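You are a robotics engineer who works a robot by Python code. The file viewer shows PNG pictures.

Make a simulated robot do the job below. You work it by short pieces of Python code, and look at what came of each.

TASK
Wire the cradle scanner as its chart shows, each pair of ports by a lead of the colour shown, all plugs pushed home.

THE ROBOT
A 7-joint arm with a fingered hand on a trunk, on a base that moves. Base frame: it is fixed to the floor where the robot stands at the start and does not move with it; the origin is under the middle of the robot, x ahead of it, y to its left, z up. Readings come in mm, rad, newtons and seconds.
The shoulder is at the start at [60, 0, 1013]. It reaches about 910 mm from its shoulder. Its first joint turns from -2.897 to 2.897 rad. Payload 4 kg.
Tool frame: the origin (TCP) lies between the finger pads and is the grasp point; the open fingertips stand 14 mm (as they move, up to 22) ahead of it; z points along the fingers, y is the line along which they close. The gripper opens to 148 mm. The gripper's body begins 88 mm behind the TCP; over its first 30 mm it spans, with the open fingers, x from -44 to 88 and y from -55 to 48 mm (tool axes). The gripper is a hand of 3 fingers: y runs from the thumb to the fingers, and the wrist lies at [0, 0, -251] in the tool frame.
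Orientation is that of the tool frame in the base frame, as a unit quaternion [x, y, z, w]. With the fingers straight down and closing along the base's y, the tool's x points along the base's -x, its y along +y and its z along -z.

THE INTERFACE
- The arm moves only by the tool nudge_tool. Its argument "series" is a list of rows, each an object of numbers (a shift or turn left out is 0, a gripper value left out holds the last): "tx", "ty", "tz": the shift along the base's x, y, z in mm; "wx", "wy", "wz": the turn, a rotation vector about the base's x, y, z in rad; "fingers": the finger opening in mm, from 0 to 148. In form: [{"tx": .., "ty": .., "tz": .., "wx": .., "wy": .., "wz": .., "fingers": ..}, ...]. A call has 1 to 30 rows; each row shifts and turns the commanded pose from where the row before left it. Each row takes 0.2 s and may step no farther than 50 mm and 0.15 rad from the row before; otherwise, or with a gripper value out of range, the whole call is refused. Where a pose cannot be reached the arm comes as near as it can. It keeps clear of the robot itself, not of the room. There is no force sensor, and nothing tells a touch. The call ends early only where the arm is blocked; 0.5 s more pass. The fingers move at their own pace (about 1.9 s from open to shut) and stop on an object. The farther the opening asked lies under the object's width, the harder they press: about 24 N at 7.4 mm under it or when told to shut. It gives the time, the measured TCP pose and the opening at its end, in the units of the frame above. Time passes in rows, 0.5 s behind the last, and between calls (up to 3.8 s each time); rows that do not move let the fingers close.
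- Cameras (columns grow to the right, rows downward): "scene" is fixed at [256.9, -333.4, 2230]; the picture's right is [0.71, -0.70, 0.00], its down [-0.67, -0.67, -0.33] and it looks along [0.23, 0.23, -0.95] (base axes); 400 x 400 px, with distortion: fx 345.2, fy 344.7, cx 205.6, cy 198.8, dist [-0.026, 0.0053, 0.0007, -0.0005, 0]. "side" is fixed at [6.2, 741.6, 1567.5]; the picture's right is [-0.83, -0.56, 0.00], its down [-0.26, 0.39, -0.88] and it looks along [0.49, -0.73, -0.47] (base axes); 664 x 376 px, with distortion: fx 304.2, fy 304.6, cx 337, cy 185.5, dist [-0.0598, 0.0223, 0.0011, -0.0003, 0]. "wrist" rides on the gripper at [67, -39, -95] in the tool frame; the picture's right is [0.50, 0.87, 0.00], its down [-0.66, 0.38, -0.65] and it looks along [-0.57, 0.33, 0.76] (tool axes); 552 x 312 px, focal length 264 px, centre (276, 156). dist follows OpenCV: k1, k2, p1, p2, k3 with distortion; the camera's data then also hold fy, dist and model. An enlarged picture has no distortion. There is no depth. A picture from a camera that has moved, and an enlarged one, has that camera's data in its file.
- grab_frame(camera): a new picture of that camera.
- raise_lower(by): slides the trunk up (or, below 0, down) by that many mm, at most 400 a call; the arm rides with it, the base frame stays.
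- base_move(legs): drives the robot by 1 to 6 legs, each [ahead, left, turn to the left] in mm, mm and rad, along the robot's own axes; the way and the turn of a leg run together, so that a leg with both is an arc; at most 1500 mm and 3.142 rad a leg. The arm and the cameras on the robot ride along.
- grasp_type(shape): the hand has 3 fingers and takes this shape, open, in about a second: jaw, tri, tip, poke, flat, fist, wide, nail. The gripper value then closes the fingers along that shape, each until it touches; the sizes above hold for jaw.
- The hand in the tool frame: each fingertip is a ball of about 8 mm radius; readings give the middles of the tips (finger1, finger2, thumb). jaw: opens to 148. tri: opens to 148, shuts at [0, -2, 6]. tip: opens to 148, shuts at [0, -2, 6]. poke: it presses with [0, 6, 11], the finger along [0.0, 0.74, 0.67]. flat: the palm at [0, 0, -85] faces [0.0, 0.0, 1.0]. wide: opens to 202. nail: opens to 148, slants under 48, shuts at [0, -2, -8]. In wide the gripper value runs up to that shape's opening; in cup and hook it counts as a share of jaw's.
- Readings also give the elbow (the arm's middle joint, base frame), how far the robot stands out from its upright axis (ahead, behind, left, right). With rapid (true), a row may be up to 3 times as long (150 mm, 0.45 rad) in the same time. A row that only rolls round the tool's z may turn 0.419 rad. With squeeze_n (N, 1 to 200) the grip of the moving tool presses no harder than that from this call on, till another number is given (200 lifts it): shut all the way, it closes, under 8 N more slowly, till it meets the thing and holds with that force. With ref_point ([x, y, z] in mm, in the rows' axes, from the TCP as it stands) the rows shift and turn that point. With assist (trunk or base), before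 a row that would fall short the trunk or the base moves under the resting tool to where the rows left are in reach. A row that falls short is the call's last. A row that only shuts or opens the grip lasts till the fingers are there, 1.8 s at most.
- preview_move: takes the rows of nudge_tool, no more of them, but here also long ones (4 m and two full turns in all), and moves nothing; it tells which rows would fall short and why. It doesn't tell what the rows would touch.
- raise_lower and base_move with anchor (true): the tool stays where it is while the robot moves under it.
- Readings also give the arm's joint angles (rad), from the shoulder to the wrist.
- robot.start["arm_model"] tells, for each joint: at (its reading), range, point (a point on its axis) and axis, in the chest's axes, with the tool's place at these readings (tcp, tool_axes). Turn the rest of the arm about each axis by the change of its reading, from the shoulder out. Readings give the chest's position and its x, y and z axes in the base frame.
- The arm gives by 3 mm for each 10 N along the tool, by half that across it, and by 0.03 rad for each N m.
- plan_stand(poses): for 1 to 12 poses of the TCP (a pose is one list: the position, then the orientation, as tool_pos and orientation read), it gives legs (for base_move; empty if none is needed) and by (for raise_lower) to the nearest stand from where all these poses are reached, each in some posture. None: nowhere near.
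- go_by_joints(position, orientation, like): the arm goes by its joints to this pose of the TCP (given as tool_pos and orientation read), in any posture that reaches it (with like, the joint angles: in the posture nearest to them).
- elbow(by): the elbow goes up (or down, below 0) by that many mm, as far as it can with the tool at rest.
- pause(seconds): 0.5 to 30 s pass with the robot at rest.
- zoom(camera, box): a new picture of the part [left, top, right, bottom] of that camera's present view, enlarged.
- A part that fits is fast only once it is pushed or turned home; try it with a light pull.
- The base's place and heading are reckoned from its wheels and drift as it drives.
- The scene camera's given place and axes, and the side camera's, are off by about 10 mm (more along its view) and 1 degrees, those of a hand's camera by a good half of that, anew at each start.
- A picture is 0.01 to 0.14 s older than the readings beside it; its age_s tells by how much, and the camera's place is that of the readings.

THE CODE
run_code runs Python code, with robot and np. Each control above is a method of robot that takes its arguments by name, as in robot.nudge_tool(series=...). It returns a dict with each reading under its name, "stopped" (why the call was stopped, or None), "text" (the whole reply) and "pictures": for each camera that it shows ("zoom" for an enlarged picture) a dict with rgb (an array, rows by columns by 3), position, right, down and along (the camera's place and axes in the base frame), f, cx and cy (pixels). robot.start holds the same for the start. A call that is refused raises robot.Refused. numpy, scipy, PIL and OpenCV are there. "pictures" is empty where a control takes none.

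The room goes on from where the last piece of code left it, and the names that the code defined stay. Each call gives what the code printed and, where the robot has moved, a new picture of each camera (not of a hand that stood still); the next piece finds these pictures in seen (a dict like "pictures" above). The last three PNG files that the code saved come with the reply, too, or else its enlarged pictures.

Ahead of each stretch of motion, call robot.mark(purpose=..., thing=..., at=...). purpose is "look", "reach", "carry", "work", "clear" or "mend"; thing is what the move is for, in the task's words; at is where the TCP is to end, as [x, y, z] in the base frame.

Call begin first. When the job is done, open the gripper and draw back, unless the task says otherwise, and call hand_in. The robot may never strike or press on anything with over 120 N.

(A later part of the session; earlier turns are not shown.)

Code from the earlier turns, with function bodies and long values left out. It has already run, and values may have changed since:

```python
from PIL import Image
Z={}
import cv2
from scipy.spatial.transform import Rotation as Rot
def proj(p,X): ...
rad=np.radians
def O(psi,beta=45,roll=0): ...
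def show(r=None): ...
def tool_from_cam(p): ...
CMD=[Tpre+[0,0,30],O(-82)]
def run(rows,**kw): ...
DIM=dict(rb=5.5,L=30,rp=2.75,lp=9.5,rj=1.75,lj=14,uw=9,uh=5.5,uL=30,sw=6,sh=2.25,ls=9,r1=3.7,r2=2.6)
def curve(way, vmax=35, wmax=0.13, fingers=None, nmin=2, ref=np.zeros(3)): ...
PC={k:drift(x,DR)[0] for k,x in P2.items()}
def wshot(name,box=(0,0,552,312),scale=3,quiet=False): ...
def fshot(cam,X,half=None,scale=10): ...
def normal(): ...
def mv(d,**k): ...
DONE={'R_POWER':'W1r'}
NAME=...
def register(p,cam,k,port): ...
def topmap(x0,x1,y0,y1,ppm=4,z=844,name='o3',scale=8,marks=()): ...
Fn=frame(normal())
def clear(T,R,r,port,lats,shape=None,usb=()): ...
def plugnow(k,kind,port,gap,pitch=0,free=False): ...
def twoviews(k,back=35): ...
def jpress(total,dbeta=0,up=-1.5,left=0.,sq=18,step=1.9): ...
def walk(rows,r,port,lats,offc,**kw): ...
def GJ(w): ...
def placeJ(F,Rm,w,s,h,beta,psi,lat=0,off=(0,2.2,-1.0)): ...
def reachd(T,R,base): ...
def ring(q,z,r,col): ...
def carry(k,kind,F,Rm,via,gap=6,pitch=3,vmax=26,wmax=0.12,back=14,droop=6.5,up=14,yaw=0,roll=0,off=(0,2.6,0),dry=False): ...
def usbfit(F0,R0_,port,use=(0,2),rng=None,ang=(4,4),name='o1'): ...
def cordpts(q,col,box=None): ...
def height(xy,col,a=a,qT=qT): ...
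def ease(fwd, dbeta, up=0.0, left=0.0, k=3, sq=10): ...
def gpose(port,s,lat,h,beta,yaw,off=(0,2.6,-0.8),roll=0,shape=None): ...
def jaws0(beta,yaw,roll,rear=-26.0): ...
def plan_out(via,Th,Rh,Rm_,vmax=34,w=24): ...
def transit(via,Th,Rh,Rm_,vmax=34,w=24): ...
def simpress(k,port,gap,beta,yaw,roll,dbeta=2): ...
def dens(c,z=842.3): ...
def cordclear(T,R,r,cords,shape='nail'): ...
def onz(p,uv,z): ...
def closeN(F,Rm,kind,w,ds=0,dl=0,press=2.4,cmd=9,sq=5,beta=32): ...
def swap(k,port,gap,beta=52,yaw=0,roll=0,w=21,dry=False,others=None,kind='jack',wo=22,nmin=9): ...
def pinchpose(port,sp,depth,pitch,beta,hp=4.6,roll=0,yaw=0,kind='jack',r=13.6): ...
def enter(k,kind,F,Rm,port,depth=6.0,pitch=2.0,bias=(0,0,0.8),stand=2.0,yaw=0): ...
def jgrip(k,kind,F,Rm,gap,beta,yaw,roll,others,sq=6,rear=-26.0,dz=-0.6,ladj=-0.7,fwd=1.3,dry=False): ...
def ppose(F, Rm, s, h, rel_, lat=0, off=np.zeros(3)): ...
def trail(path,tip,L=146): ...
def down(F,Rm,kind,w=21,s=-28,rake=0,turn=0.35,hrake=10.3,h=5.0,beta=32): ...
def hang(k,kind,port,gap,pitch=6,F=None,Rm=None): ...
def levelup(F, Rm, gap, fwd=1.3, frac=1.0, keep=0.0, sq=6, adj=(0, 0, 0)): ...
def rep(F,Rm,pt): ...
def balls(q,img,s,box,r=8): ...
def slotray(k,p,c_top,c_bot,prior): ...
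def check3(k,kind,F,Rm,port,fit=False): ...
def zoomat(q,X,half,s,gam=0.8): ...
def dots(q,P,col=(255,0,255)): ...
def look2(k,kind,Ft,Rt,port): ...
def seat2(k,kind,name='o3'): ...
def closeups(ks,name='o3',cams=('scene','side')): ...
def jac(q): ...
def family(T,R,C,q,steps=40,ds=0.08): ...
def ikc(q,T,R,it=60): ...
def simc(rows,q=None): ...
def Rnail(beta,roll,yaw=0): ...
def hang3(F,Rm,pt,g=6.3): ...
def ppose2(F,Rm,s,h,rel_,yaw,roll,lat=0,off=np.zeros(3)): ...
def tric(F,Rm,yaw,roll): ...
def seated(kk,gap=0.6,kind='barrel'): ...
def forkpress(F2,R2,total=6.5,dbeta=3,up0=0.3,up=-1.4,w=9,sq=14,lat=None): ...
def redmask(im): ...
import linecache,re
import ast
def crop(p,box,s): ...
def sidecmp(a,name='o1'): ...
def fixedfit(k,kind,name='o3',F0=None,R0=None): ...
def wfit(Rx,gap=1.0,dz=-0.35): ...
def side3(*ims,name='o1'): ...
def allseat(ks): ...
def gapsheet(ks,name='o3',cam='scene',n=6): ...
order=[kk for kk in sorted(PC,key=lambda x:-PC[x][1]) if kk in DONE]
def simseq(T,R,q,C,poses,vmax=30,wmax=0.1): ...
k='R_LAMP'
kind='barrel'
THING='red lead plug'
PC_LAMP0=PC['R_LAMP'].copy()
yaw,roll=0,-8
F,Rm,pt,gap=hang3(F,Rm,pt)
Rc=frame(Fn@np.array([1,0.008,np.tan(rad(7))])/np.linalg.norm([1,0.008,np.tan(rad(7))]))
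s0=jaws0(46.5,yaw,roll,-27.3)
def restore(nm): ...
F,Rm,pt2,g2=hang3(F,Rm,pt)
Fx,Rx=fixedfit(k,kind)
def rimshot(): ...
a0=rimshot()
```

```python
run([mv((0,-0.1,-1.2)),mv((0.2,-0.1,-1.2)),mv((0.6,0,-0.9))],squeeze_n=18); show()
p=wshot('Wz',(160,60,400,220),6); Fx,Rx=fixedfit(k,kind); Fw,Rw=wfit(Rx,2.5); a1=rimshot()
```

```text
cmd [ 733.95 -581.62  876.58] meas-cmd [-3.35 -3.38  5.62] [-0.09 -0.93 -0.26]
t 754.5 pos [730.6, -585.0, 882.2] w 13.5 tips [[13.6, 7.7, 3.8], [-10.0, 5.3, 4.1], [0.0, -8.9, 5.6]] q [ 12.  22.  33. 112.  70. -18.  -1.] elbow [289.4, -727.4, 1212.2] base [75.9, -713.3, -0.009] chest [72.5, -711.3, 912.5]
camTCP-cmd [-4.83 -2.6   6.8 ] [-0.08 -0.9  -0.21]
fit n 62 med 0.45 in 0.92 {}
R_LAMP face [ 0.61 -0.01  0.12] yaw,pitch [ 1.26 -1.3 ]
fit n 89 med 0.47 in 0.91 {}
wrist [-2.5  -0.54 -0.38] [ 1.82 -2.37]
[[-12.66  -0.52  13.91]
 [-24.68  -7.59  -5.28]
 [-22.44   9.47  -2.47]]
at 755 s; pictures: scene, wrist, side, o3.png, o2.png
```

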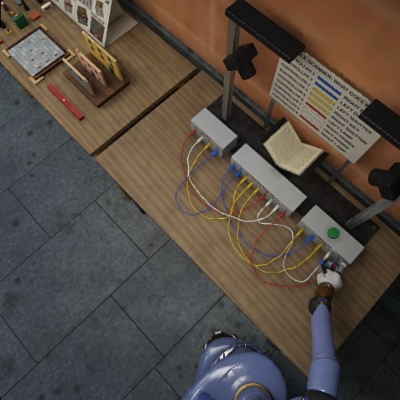

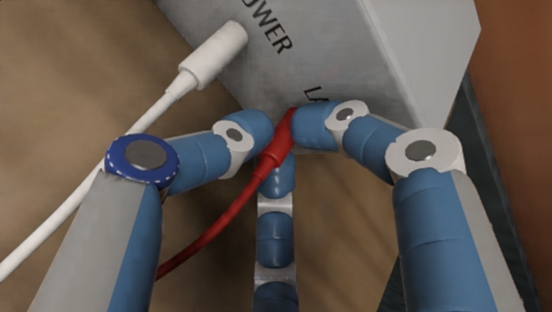

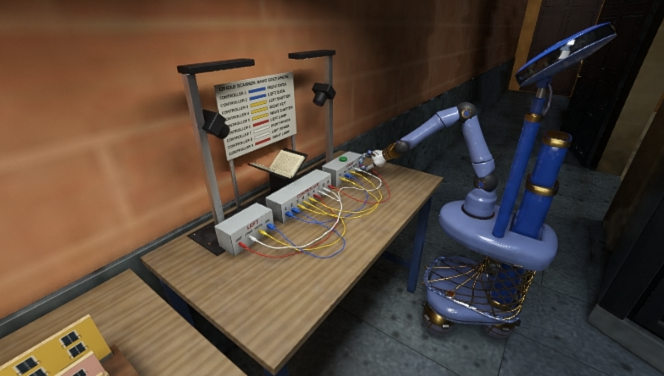

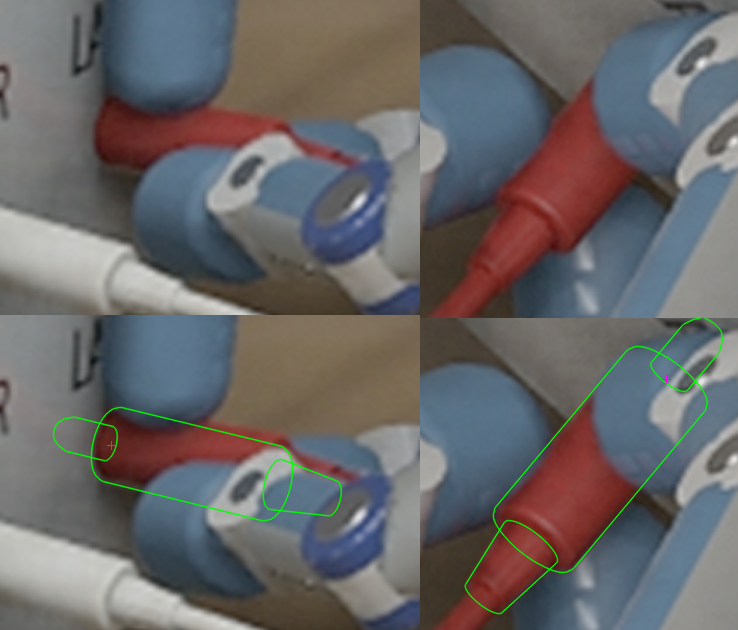

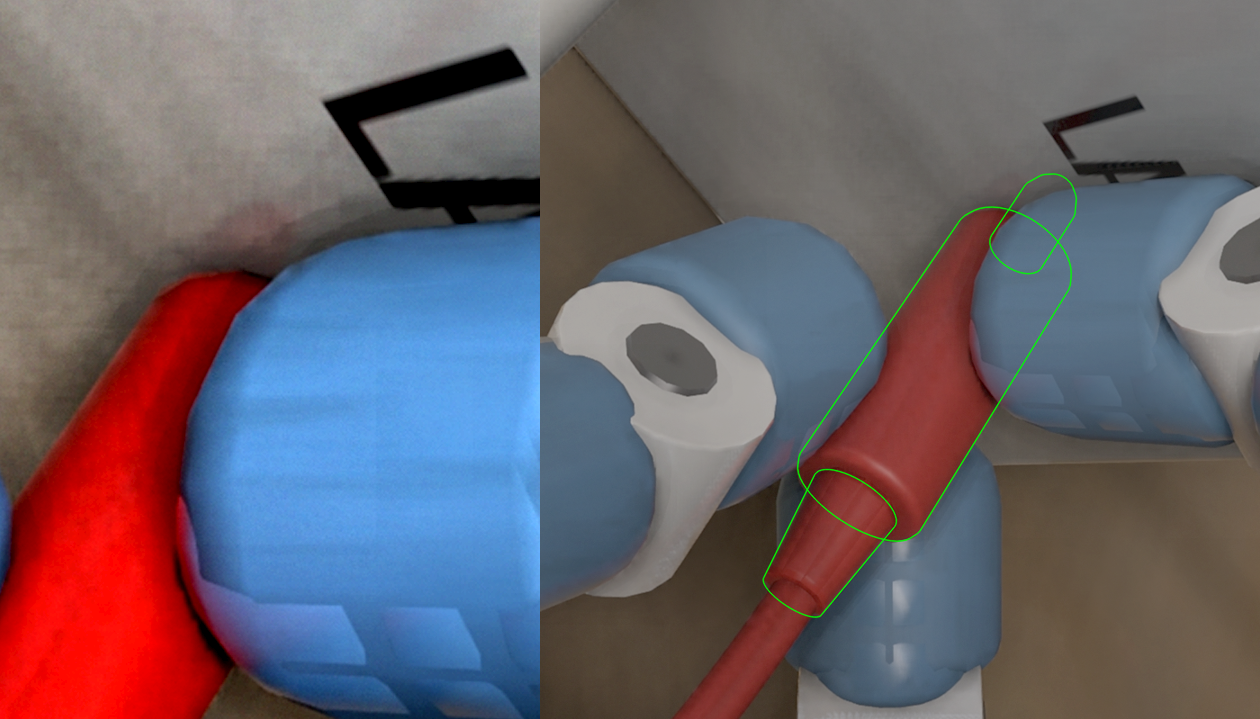

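```python
run([mv((0.8,0.2,-0.4)),mv((0.8,0.2,-0.3))],squeeze_n=18)
a2=rimshot()
d=np.array([729.0,-581.5,877.4])-CMD[0]
robot.mark(purpose='work',thing='light pull on the red lead plug in '+NAME[k],at=(CMD[0]+d).tolist())
run([dict(tx=float(d[0]*f),ty=float(d[1]*f),tz=float(d[2]*f)) for f in(0.35,0.4,0.25)]); show()
a3=rimshot()
p=wshot('Wz',(160,60,400,220),6); Fx,Rx=fixedfit(k,kind); Fw,Rw=wfit(Rx,2.0)
keepPC=PC[k]; PC[k]=PC_LAMP0; side3(a0,a1,a2,a3); PC[k]=keepPC
```

```text
cmd [ 735.55 -581.25  875.88] meas-cmd [-4.45 -3.45  6.32] [-0.09 -0.93 -0.26]
cmd [ 729.  -581.5  877.4] meas-cmd [ 0.8 -4.2  5.4] [-0.14 -0.96 -0.41]
t 756.0 pos [729.8, -585.7, 882.8] w 13.5 tips [[15.4, 8.0, 3.4], [-8.5, 4.2, 4.4], [0.0, -8.9, 5.6]] q [ 12.  22.  33. 113.  69. -18.  -1.] elbow [287.5, -727.4, 1212.0] base [76.0, -713.3, -0.009] chest [73.2, -712.7, 911.4]
camTCP-cmd [ 0.31 -4.12  6.23] [-0.16 -0.88 -0.41]
fit n 114 med 0.18 in 0.99 {}
R_LAMP face [ 0.35 -0.18 -0.04] yaw,pitch [ 1.66 -4.72]
fit n 92 med 0.44 in 0.91 {}
wrist [-1.79 -1.76 -0.32] [ 1.5  -3.98]
[[-12.97  -0.37  15.44]
 [-24.36  -6.28  -5.11]
 [-22.9    9.17  -2.95]]
at 756 s; pictures: scene, wrist, side, o3.png, o2.png, o1.png
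```

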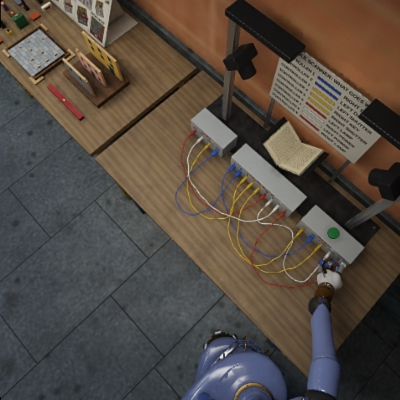

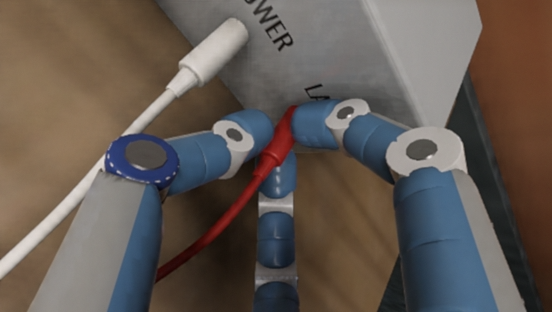

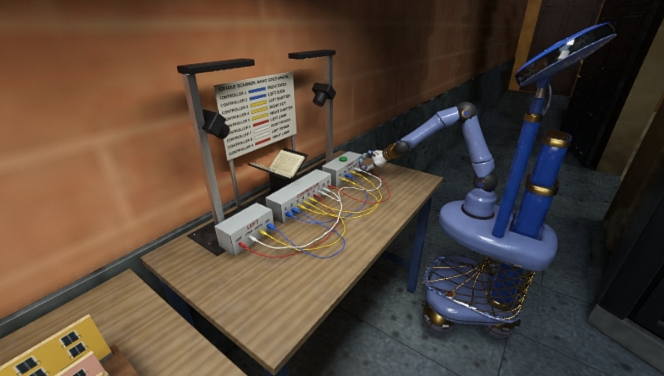

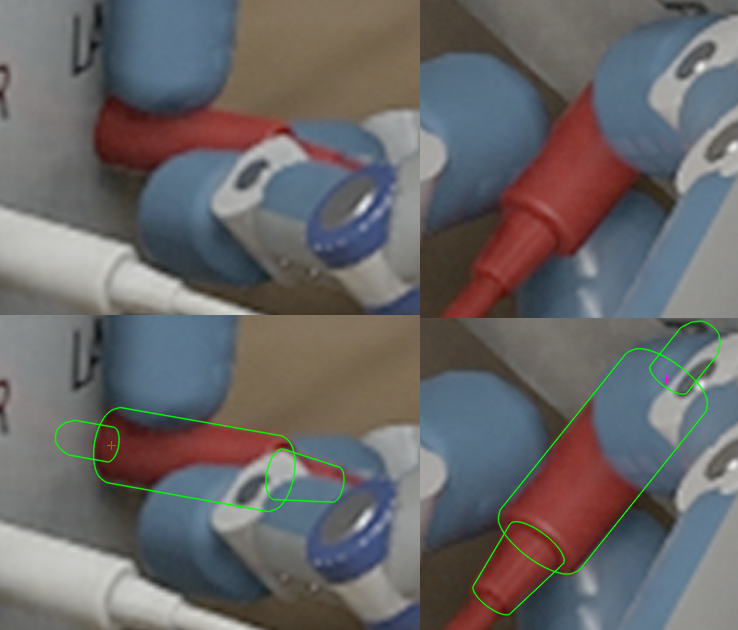

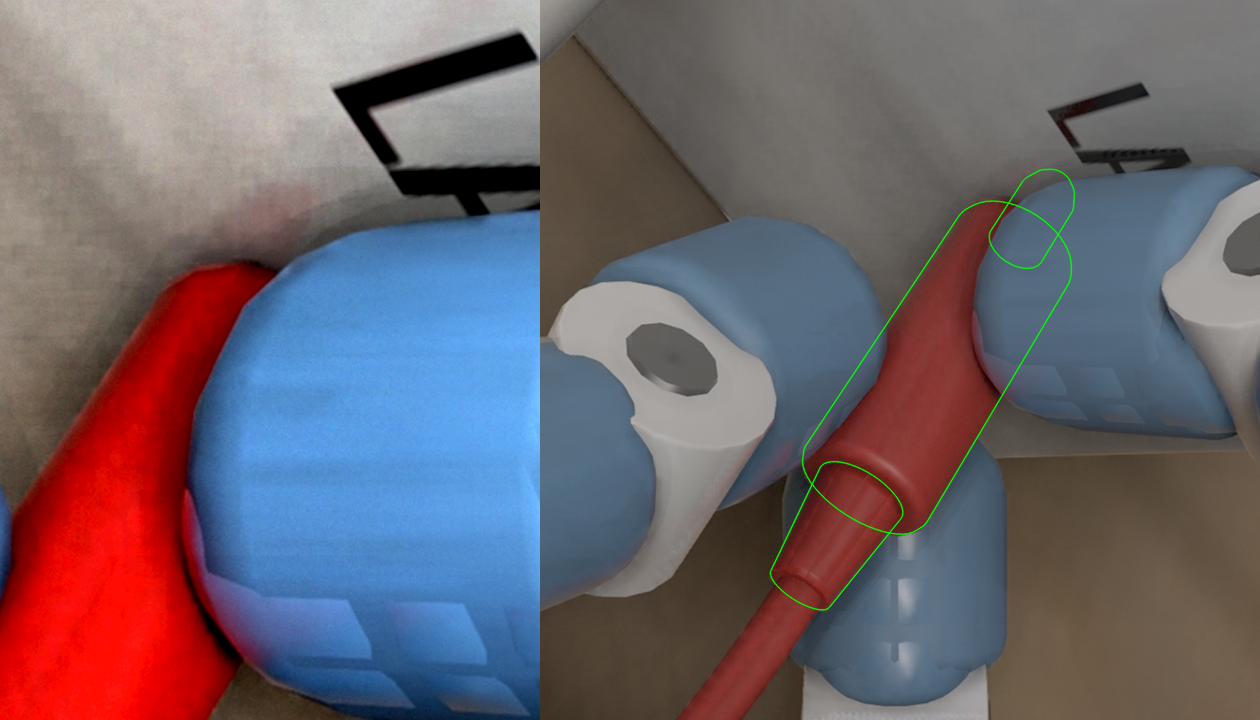

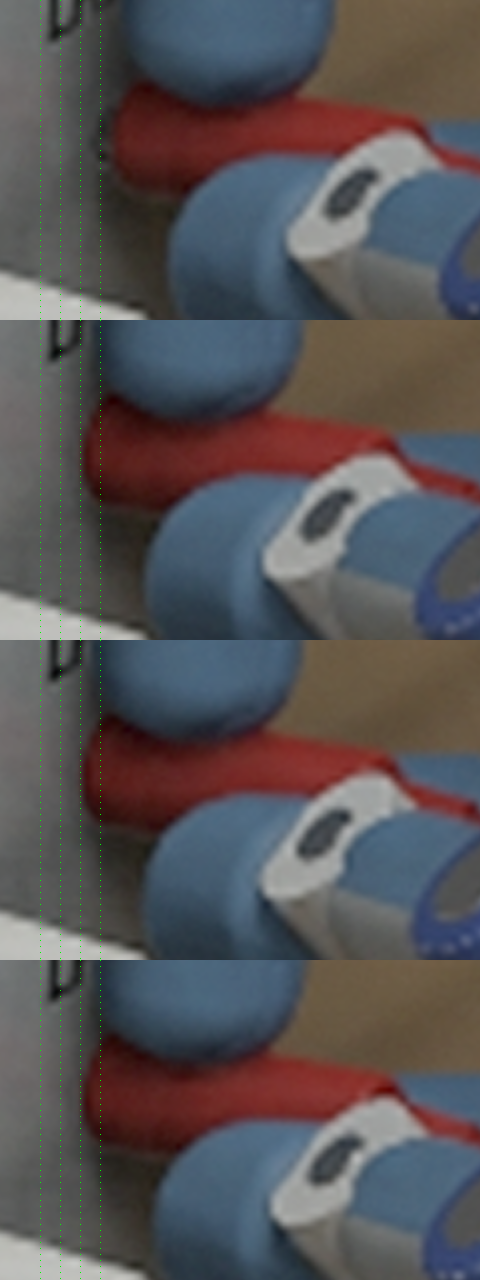

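```python
DONE['R_LAMP']='R2r'; PC['R_LAMP']=PC_LAMP0
T0,R0=CMD[0].copy(),CMD[1].copy(); zt=R0[:,2]
T1=np.array([655,-590,962.]); R1=O(0,44,-3)
first=[dict(fingers=24,tz=2.5),dict(tz=2.5,tx=-0.8)]
keep=CMD[0].copy(); CMD[0]=T0+[-0.8,0,5]
rowsA=curve([(CMD[0]-zt*14+[0,0,6],R0),(T1,R1)],vmax=18,wmax=0.1); CMD[0]=keep
print(simc(first+rowsA).round(0)[::3])
robot.mark(purpose='clear',thing='red lead plug in '+NAME['R_LAMP'],at=T1.tolist())
run(first+rowsA); show()
order=sorted(PC,key=lambda x:-PC[x][1]); allseat(order); gapsheet(order)
```

```text
[[  11.   22.   32.  112.   73.  -18.   -4.    0.  289. -724. 1212.]
 [  11.   17.   31.  113.   85.  -16.  -14.    0.  264. -718. 1224.]
 [  15.   11.   38.  112.  121.  -23.  -51.    0.  228. -715. 1236.]
 [  19.    6.   43.  110.  136.  -31.  -68.    0.  200. -710. 1243.]]
cmd [ 655. -590.  962.] meas-cmd [ 1.9 -3.3 -2.6] [-0.02 -0.05  0.21]
t 758.5 pos [656.9, -593.3, 959.4] w 24.1 tips [[17.3, 10.0, 5.5], [-17.3, 10.0, 6.0], [0.0, -19.6, 6.1]] q [ 21.   6.  44. 111. 135. -31. -67.] elbow [203.7, -710.3, 1243.3] base [75.8, -713.3, -0.009] chest [74.0, -711.7, 911.4]
Traceback (most recent call last):
  File "code531", line 10, in <module>
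    order=sorted(PC,key=lambda x:-PC[x][1]); allseat(order); gapsheet(order)
                                             ~~~~~~~^^^^^^^
  File "code478", line 14, in allseat
    print(kk,DONE[kk],*out)
             ~~~~^^^^
KeyError: 'Y3l'
at 758 s; pictures: scene, wrist, side
```

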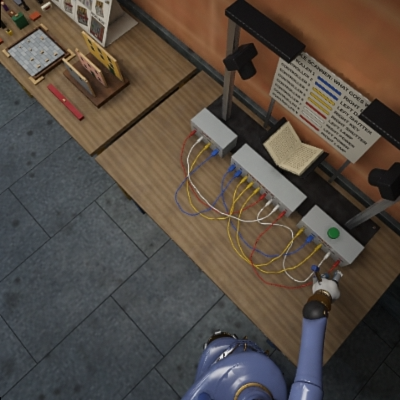

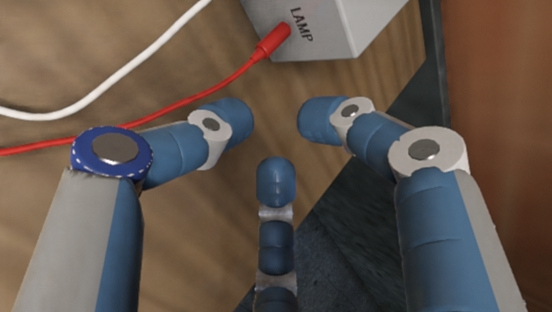

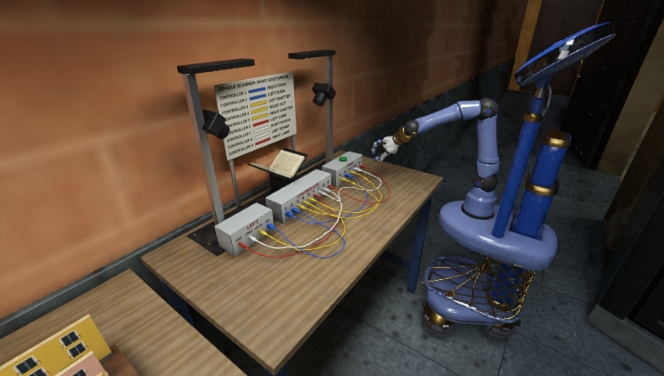

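```python
print([kk for kk in PC if kk not in DONE])
order=[kk for kk in sorted(PC,key=lambda x:-PC[x][1]) if kk in DONE]; print(len(order)); allseat(order); gapsheet(order); gapsheet(order,name='o2',cam='side')
topmap(330,800,-660,300,1.15,name='o1')
```

```text
['W1l', 'W1r', 'B1l', 'B1r', 'R1l', 'R1r', 'Y1l', 'Y1r', 'Y2l', 'Y2r', 'Y3l', 'Y3r', 'B2l', 'B2r', 'W2l', 'W2r', 'R2l', 'R2r', 'Ltl', 'Ltr', 'Lbr', 'Lbl', 'Lkl', 'Lkr', 'Ctl', 'Ctr', 'Cbl', 'Cbr', 'Ckl', 'Ckr', 'Rtl', 'Rtr', 'Rbl', 'Rbr']
18
L_LAMP R1l scene -0.14 (yaw 1.3) side -0.73 (yaw -1.0)
L_POWER W2l scene -0.10 (yaw 1.6) side -0.91 (yaw -0.9)
L_SHUT Y1l scene 0.16 (yaw 1.1) side -0.24 (yaw -0.1)
L_DATA B2l scene -0.52 (yaw -0.7) side -0.68 (yaw -1.8)
C1 B1l scene -0.06 (yaw 0.6) side -0.64 (yaw -0.6)
C2 B2r scene -0.16 (yaw 1.8) side -0.57 (yaw -0.1)
C3 Y1r scene 0.16 (yaw 1.3) side -0.13 (yaw 0.1)
C4 Y2l scene 0.17 (yaw -0.4) side -0.16 (yaw -1.5)
C5 Y3l scene 0.18 (yaw -0.1) side 0.07 (yaw -1.2)
C6 R1r scene 0.23 (yaw 0.2) side 0.15 (yaw -1.4)
C7 W1l scene 0.23 (yaw -0.1) side 0.28 (yaw -2.2)
C8 W2r scene -0.31 (yaw 0.6) side 0.00 (yaw -2.7)
C9 R2l scene 0.23 (yaw 0.0) side -0.01 (yaw -2.1)
R_KEY Y2r scene -0.32 (yaw 0.0) side -0.36 (yaw -1.2)
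R_DATA B1r scene 0.15 (yaw -0.3) side 0.07 (yaw -0.8)
R_SHUT Y3r scene -0.50 (yaw -0.4) side -0.61 (yaw -1.2)
R_POWER W1r scene -0.22 (yaw 0.7) side 0.47 (yaw -0.9)
R_LAMP R2r scene 0.49 (yaw 0.9) side 0.50 (yaw 2.4)
at 758 s; pictures: o3.png, o2.png, o1.png
```

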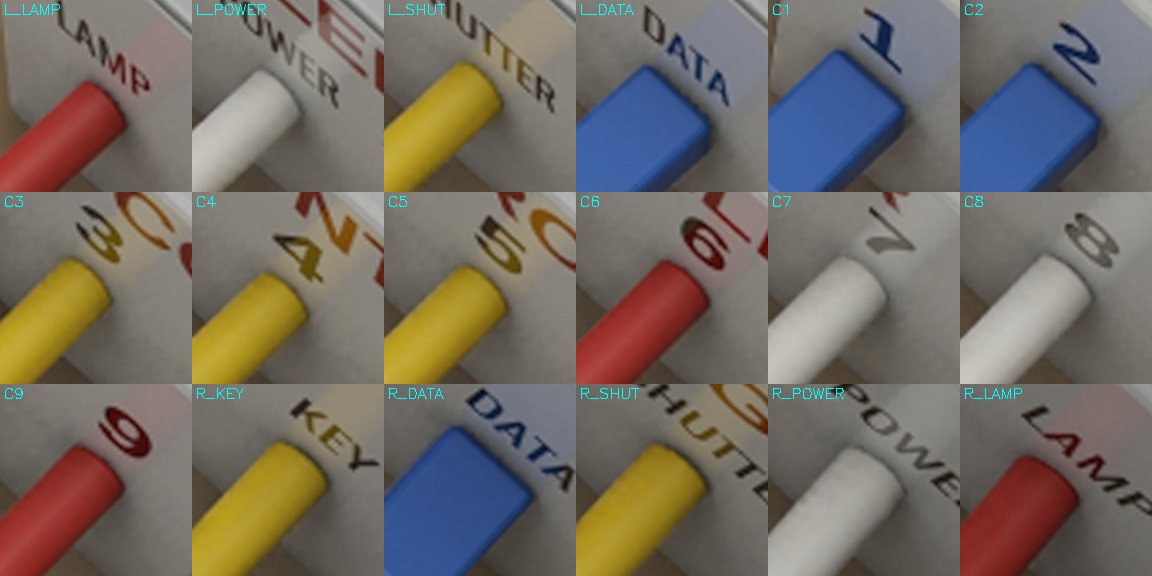

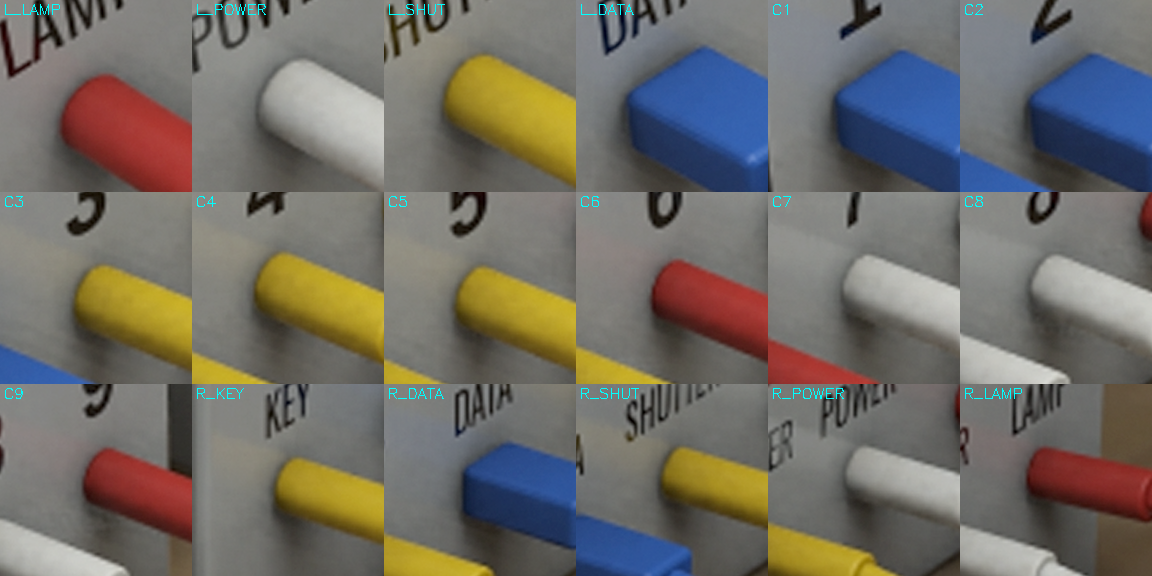

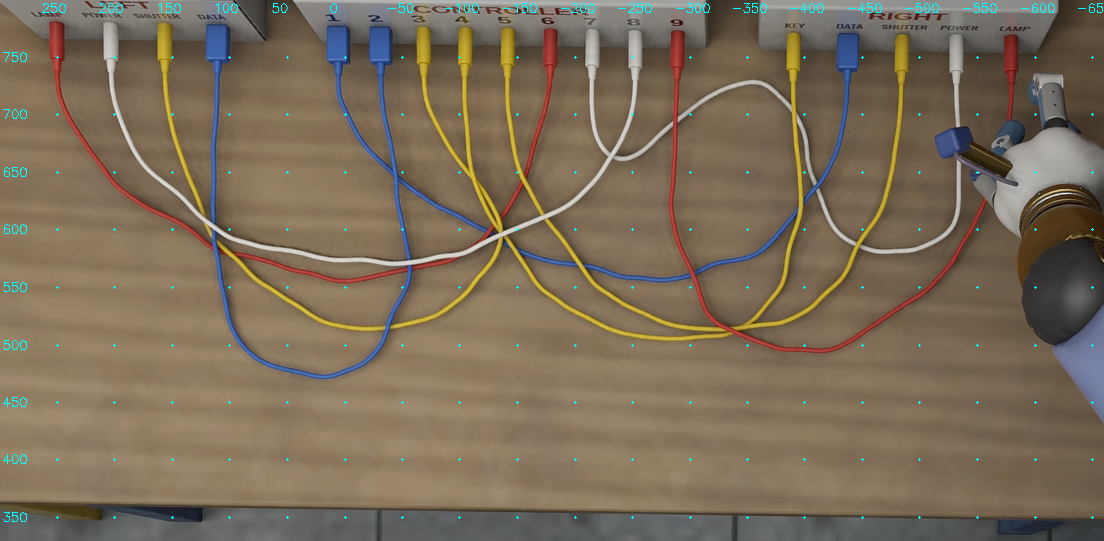

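```python
from scipy.ndimage import map_coordinates
def seam(kk,n=6):
    port=PC[kk]; qs=[register(fshot('scene',port-normal()*3,half=(5,5),scale=24),'scene',kk,port) for _ in range(n)]
    im=np.mean([q_['rgb'].astype(float) for q_ in qs],0); q_=qs[0]; cam=q_['position']; d=(cam-port)@Fn; a0=np.arctan2(d[1],d[2]); ss=np.arange(-4,5,0.1); prof=[]
    usb=DONE[kk][0]=='B'
    for t_ in np.linspace(-1,1,15):
        if usb: yz=np.array([t_*5,4.5])
        else: a_=a0+t_*rad(35); yz=6*np.array([np.sin(a_),np.cos(a_)])
        X=port+np.c_[ss,np.full(len(ss),yz[0]),np.full(len(ss),yz[1])]@Fn.T; uv=proj(q_,X)
        prof.append(np.stack([map_coordinates(im[...,c_],[uv[:,1],uv[:,0]],order=1,mode='nearest') for c_ in range(3)],1))
    return ss,np.mean(prof,0),im
SE={kk:seam(kk) for kk in order}
W,H=380,150; can=np.full((H*6,W*3,3),255,np.uint8)
for i,kk in enumerate(order):
    ss,pr,_=SE[kk]; x0,y0=(i%3)*W,(i//3)*H
    for s_ in range(-4,5): cv2.line(can,(x0+int((s_+4)*40),y0+5),(x0+int((s_+4)*40),y0+H-5),(150,150,150) if s_==0 else (228,228,228),1)
    for c_,col in enumerate(((220,0,0),(0,160,0),(0,0,220))):
        cv2.polylines(can,[np.c_[x0+(ss+4)*40,y0+H-5-pr[:,c_]*0.7].astype(np.int32)],False,col,1,cv2.LINE_AA)
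    cv2.putText(can,kk,(x0+250,y0+16),0,0.5,(0,0,0),1)
Image.fromarray(can).save('o1.png')
ims=[cv2.resize(np.clip(255*(SE[kk][2]/255)**0.7,0,255).astype(np.uint8)[30:210,30:210],(190,190),interpolation=cv2.INTER_CUBIC) for kk in order]
Image.fromarray(np.vstack([np.hstack(ims[i:i+6]) for i in (0,6,12)])).save('o2.png')
```

```text
at 758 s; pictures: o1.png, o2.png
```

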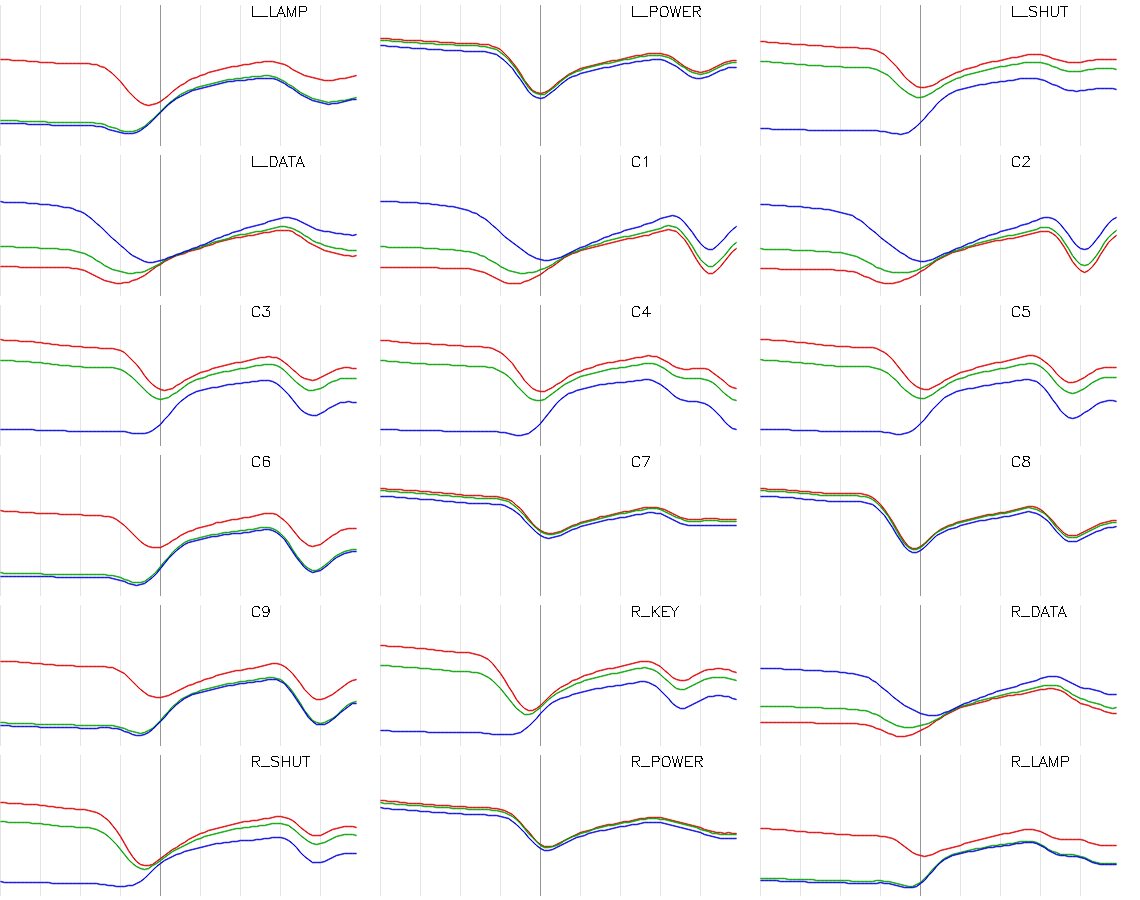

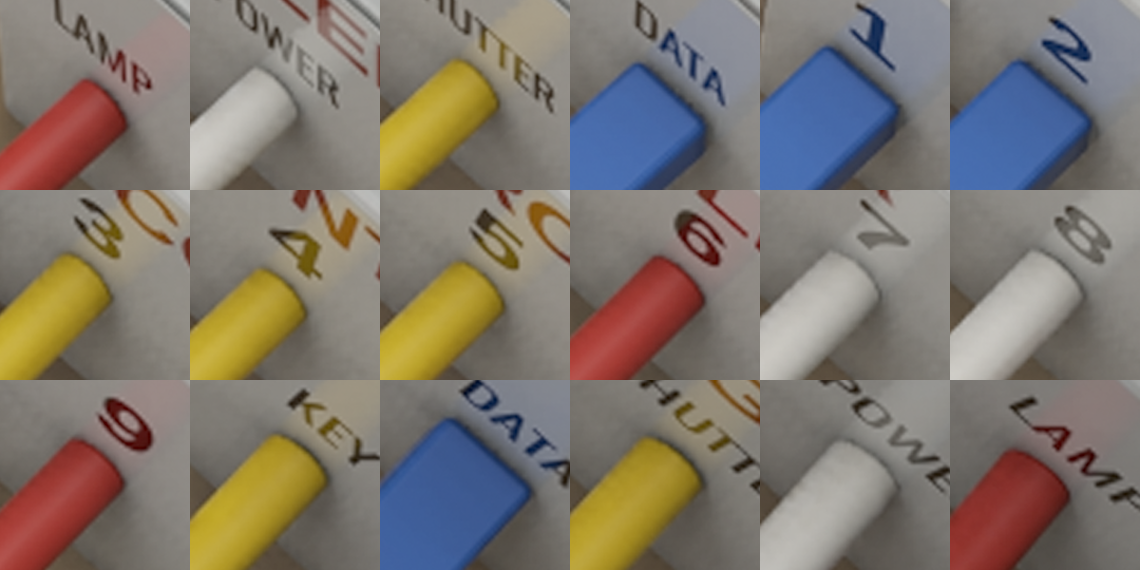

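```python
PC0={kk:PC[kk].copy() for kk in DONE}
def usewrist(kk): PC[kk]=PC0[kk]+np.array([-1.0,-11.,0])
def unshift():
    for kk in PC0: PC[kk]=PC0[kk].copy()
k='R_SHUT'; kind='jack'; THING='yellow lead plug'; usewrist(k); yaw,roll=0,0
print({a_:DIM[a_] for a_ in DIM}); 
ps=PC[k]+np.array([-1.8,-0.7,-0.35]); off=np.array([1.0,-3.0,-0.9])
s0=jaws0(49,yaw,roll,-28); Ta,Ra=ppose2(ps,Fn,s0-9,17,49,yaw,roll,off=off); Tg,Rg=ppose2(ps,Fn,s0,-0.7,49,yaw,roll,off=off)
rows1=curve([(Ta+[-12,-8,18],Ra),(Ta,Ra)],vmax=20,wmax=0.08,fingers=17.5)
keep=CMD[0],CMD[1]; CMD[0],CMD[1]=Ta,Ra; rows2=curve([(Tg,Rg)],vmax=6); CMD[0],CMD[1]=keep
q=simc(rows1+rows2); print(q.round(0)[::2]); print(clear(Tg+off,Rg,17,ps,[45.5,-45.5],shape='jaw',usb=(45.5,)))
assert np.abs(np.diff(q[:,:7],axis=0)).max()<16 and q[:,7].max()<0.5
robot.mark(purpose='mend',thing='yellow lead plug in '+NAME[k]+': press fully home',at=Ta.tolist())
run(rows1); show(); p=wshot('Wz',(160,60,400,220),6); Fx,Rx=fixedfit(k,kind); Fw,Rw=wfit(Fn.copy(),0.9)
```

```text
{'rb': 5.95, 'L': 30, 'rp': 2.75, 'lp': 9.0, 'rj': 1.75, 'lj': 14, 'uw': 8.5, 'uh': 5.5, 'uL': 29.6, 'sw': 6, 'sh': 2.3, 'ls': 9.0, 'r1': 3.96, 'r2': 2.75, 'ur': 1.4}
[[  18.    7.   44.  109.  132.  -32.  -64.    0.  208. -709. 1242.]
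 [  11.   13.   43.  106.  120.  -36.  -50.    0.  241. -706. 1233.]
 [   4.   19.   41.  103.  110.  -37.  -40.    0.  272. -698. 1220.]
 [  -0.   25.   38.  101.  103.  -38.  -33.    0.  301. -688. 1205.]
 [  -1.   27.   37.  100.  101.  -38.  -31.    0.  310. -685. 1200.]
 [  -2.   28.   36.  100.   99.  -38.  -30.    0.  316. -684. 1196.]
 [  -2.   29.   36.  100.   98.  -37.  -29.    0.  321. -683. 1192.]]
{45.5: (7.1, 2.4), -45.5: (7.1, 2.4), 'table': 25.8, 'panel': 3.6}
cmd [ 716.91 -489.46  903.07] meas-cmd [ 2.99 -2.64 -2.97] [-0.07 -0.07  0.06]
t 760.5 pos [719.9, -492.1, 900.1] w 18.0 tips [[14.8, 9.0, 6.2], [-14.1, 8.2, 5.7], [-0.2, -17.3, 6.0]] q [ -2.  27.  36. 100. 101. -38. -31.] elbow [312.2, -685.3, 1198.6] base [75.8, -713.3, -0.009] chest [73.7, -711.7, 911.4]
camTCP-cmd [ 1.56 -1.17 -2.08] [-0.18 -0.06 -0.22]
fit n 48 med 0.05 in 1.0 {}
R_SHUT face [-0.59  0.08  0.04] yaw,pitch [0.13 0.54]
fit n 105 med 0.52 in 0.92 {}
wrist [-1.16  0.39 -0.35] [-0.27  0.64]
[[-20.5    0.2   31.08]
 [-37.74 -13.63  12.43]
 [-38.01  15.4   11.61]]
at 760 s; pictures: scene, wrist, side, o3.png, o2.png
```

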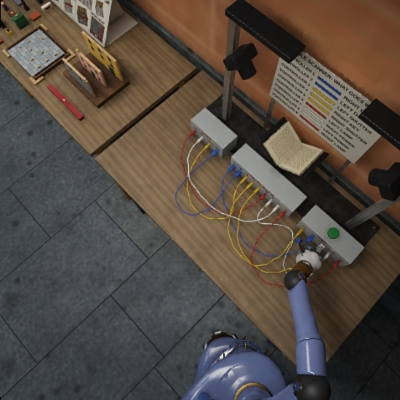

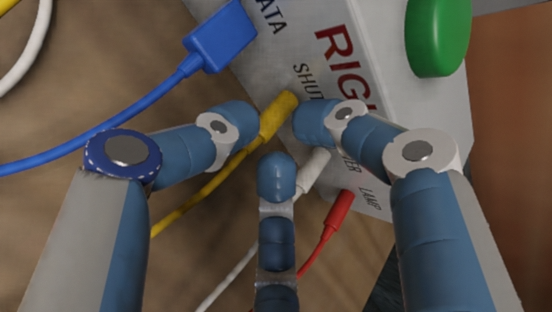

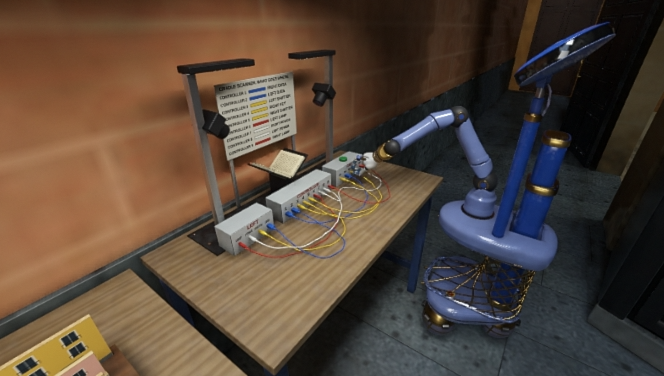

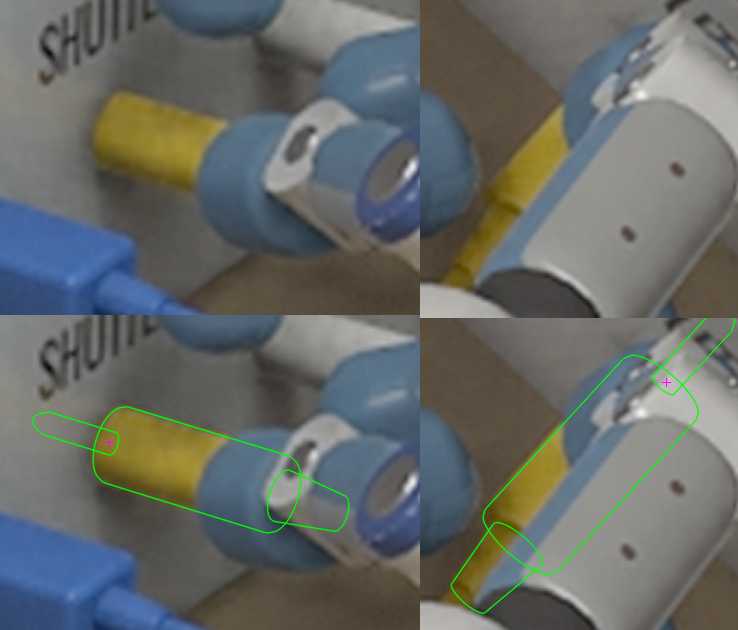

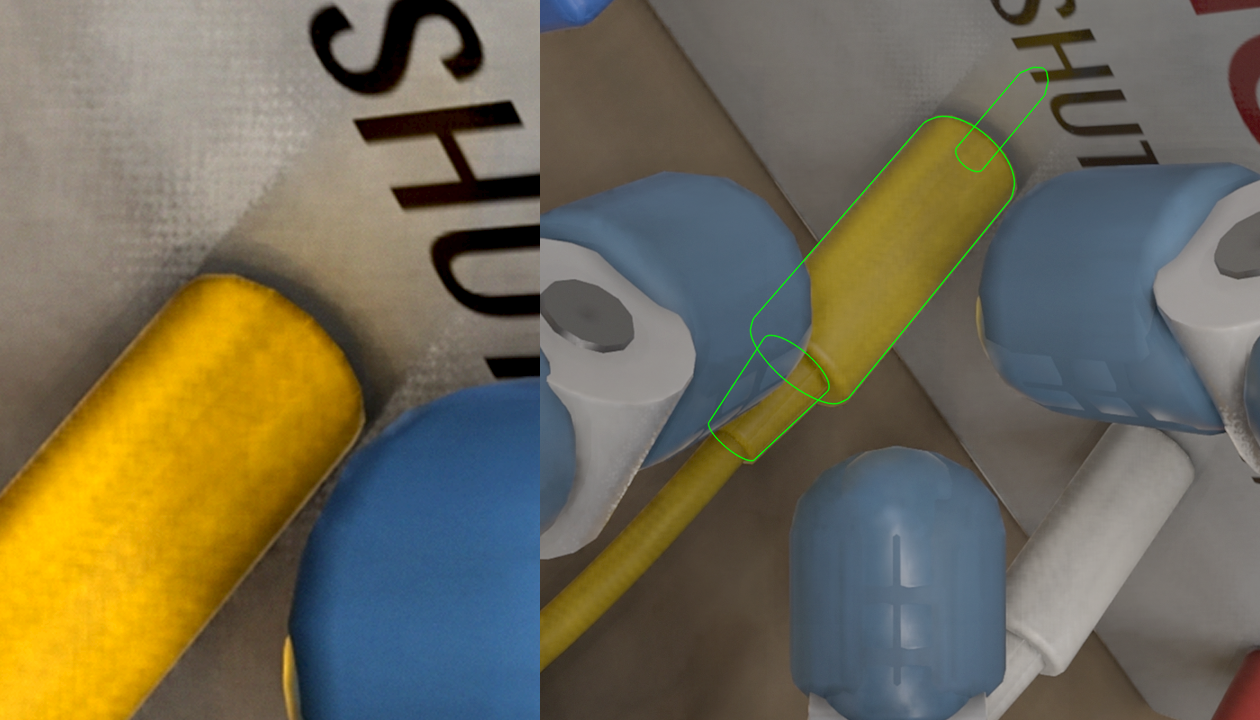

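```python
def godown(Fw,beta=49,h=-0.6,rear=-28,doff=(0,0,0)):
    off=tool_from_cam(Z['Wz'])[0]-CMD[0]+np.array(doff); s0=jaws0(beta,yaw,roll,rear)
    Tg,Rg=ppose2(Fw,Fn,s0,h,beta,yaw,roll,off=off); Tm,_=ppose2(Fw,Fn,s0-3.5,6,beta,yaw,roll,off=off); print(Tg-CMD[0])
    robot.mark(purpose='mend',thing=THING+' in '+NAME[k]+': grip its body',at=Tg.tolist())
    run(curve([(Tm,Rg),(Tg,Rg)],vmax=5)); show(); wshot('Wz',(160,60,400,220),6)
    Fx,Rx=fixedfit(k,kind); Fw,Rw=wfit(Fn.copy(),0.9); x=tric(Fw,Rw,yaw,roll); print('want',s0); return Fw,Rw,x,s0
def rimshot(): return fshot('side',PC0[k]-normal()*25,half=(22,15),scale=14)
def rims(*ims):
    keep=PC[k]; PC[k]=PC0[k]; side3(*ims); PC[k]=keep
Fw,Rw,x,s0=godown(Fw,doff=(-0.5,0,0.5)); b0=rimshot()
```

```text
[  9.59  -0.87 -16.92]
cmd [ 726.5  -490.32  886.15] meas-cmd [ 1.9  -2.18 -2.15] [-0.07 -0.07  0.06]
t 761.9 pos [728.4, -492.5, 884.0] w 18.0 tips [[14.8, 9.0, 6.2], [-14.1, 8.2, 5.7], [-0.2, -17.3, 6.0]] q [ -3.  29.  35. 100.  98. -37. -29.] elbow [321.8, -684.5, 1194.7] base [75.8, -713.3, -0.009] chest [73.8, -711.7, 911.4]
camTCP-cmd [ 0.78 -2.79  0.23] [-0.11 -0.04 -0.1 ]
fit n 50 med 0.03 in 1.0 {}
R_SHUT face [-0.49  0.03  0.01] yaw,pitch [-0.39  0.56]
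fit n 121 med 0.52 in 0.94 {}
wrist [-0.57 -1.4  -0.25] [-0.58 -0.54]
[[-12.73  -0.37  16.01]
 [-29.48 -14.31  -3.  ]
 [-29.96  14.72  -3.79]]
tripod centre in plug axes [-26.41  -0.12   0.26]
want -25.043161528677427
at 762 s; pictures: scene, wrist, side, o3.png, o2.png
```

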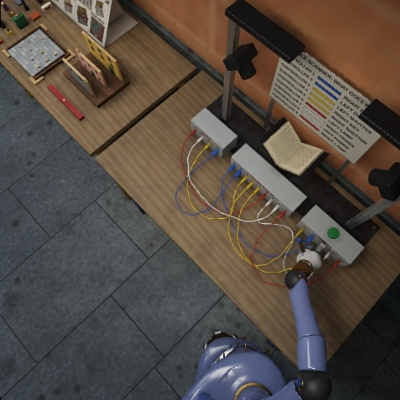

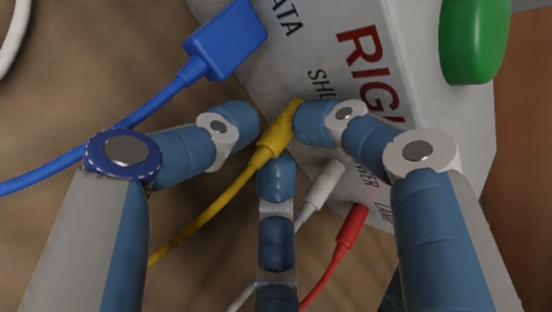

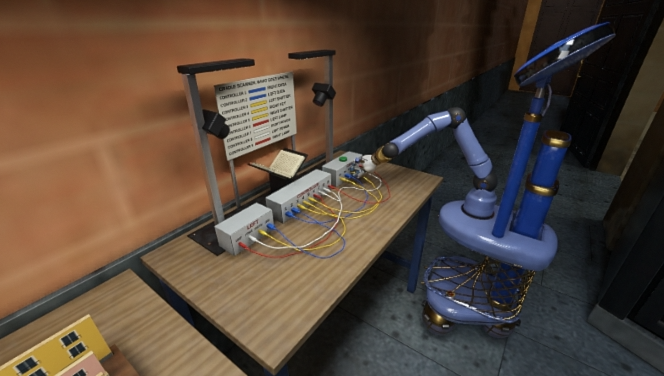

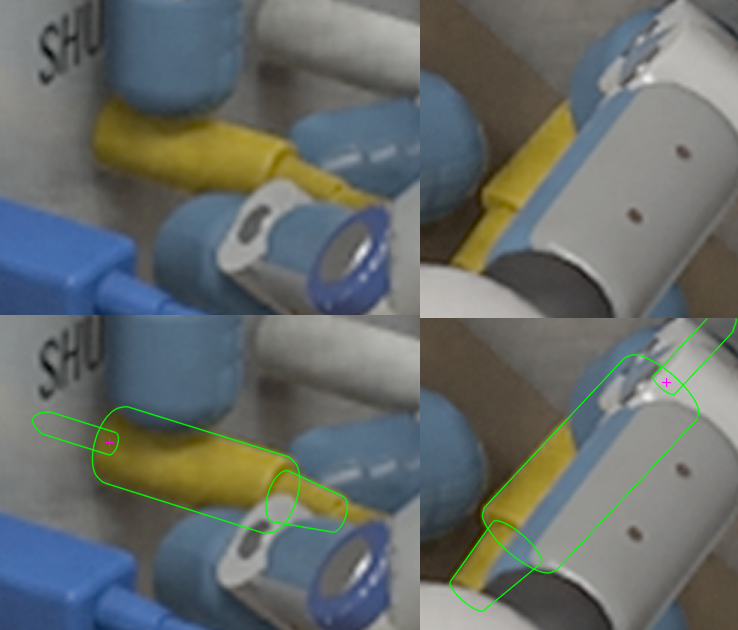

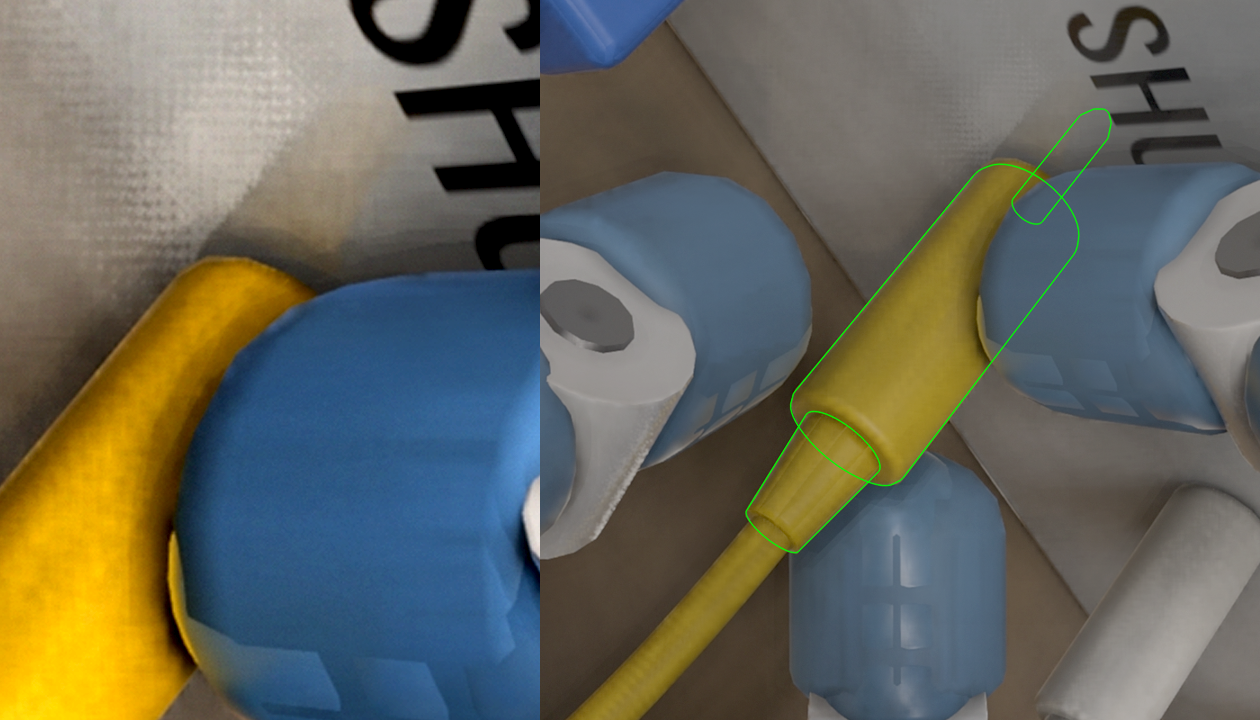

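```python
robot.mark(purpose='mend',thing=THING+' in '+NAME[k]+': press home',at=(CMD[0]+Fn@np.array([7.5,-1.2,-2.8])).tolist())
run([mv((1.5,0.1,-0.4)),dict(fingers=0),mv((1.1,-0.2,-0.5))],squeeze_n=9); show()
run([mv((1.5,-0.3,-0.7)),mv((1.8,-0.4,-0.7)),mv((1.6,-0.4,-0.6))],squeeze_n=16); show()
b1=rimshot(); p=wshot('Wz',(160,60,400,220),6); Fx,Rx=fixedfit(k,kind); Fw,Rw=wfit(Rx,0); rims(b0,b1)
```

```text
cmd [ 729.1  -490.47  885.25] meas-cmd [ 1.2  -3.23  0.15] [-0.08 -0.31 -0.06]
t 763.3 pos [730.3, -493.7, 885.4] w 11.9 tips [[12.8, 7.7, 4.7], [-9.8, 5.2, 5.6], [-0.4, -13.5, 6.1]] q [ -3.  29.  35.  99.  97. -37. -29.] elbow [320.6, -684.1, 1192.4] base [75.8, -713.3, -0.009] chest [74.6, -713.3, 911.2]
cmd [ 733.98 -491.64  883.25] meas-cmd [-3.18 -1.76  2.05] [-0.14 -0.59 -0.05]
t 764.2 pos [730.8, -493.4, 885.3] w 12.8 tips [[12.4, 6.5, 5.0], [-10.3, 5.9, 4.9], [-0.6, -11.5, 4.6]] q [ -3.  29.  35.  99.  97. -37. -28.] elbow [323.6, -685.0, 1189.7] base [75.7, -713.3, -0.009] chest [73.6, -712.2, 911.4]
camTCP-cmd [-3.26 -2.13  4.88] [-0.2  -0.59 -0.12]
fit n 37 med 0.14 in 1.0 {}
R_SHUT face [-0.87 -0.06  0.13] yaw,pitch [-1.16 -3.32]
fit n 89 med 0.6 in 0.76 {}
wrist [-0.73 -2.93 -0.28] [-0.89 -4.16]
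[[-13.3    1.47  15.37]
 [-25.04  -9.59  -0.62]
 [-25.72  10.32  -0.77]]
at 764 s; pictures: scene, wrist, side, o3.png, o2.png, o1.png
```

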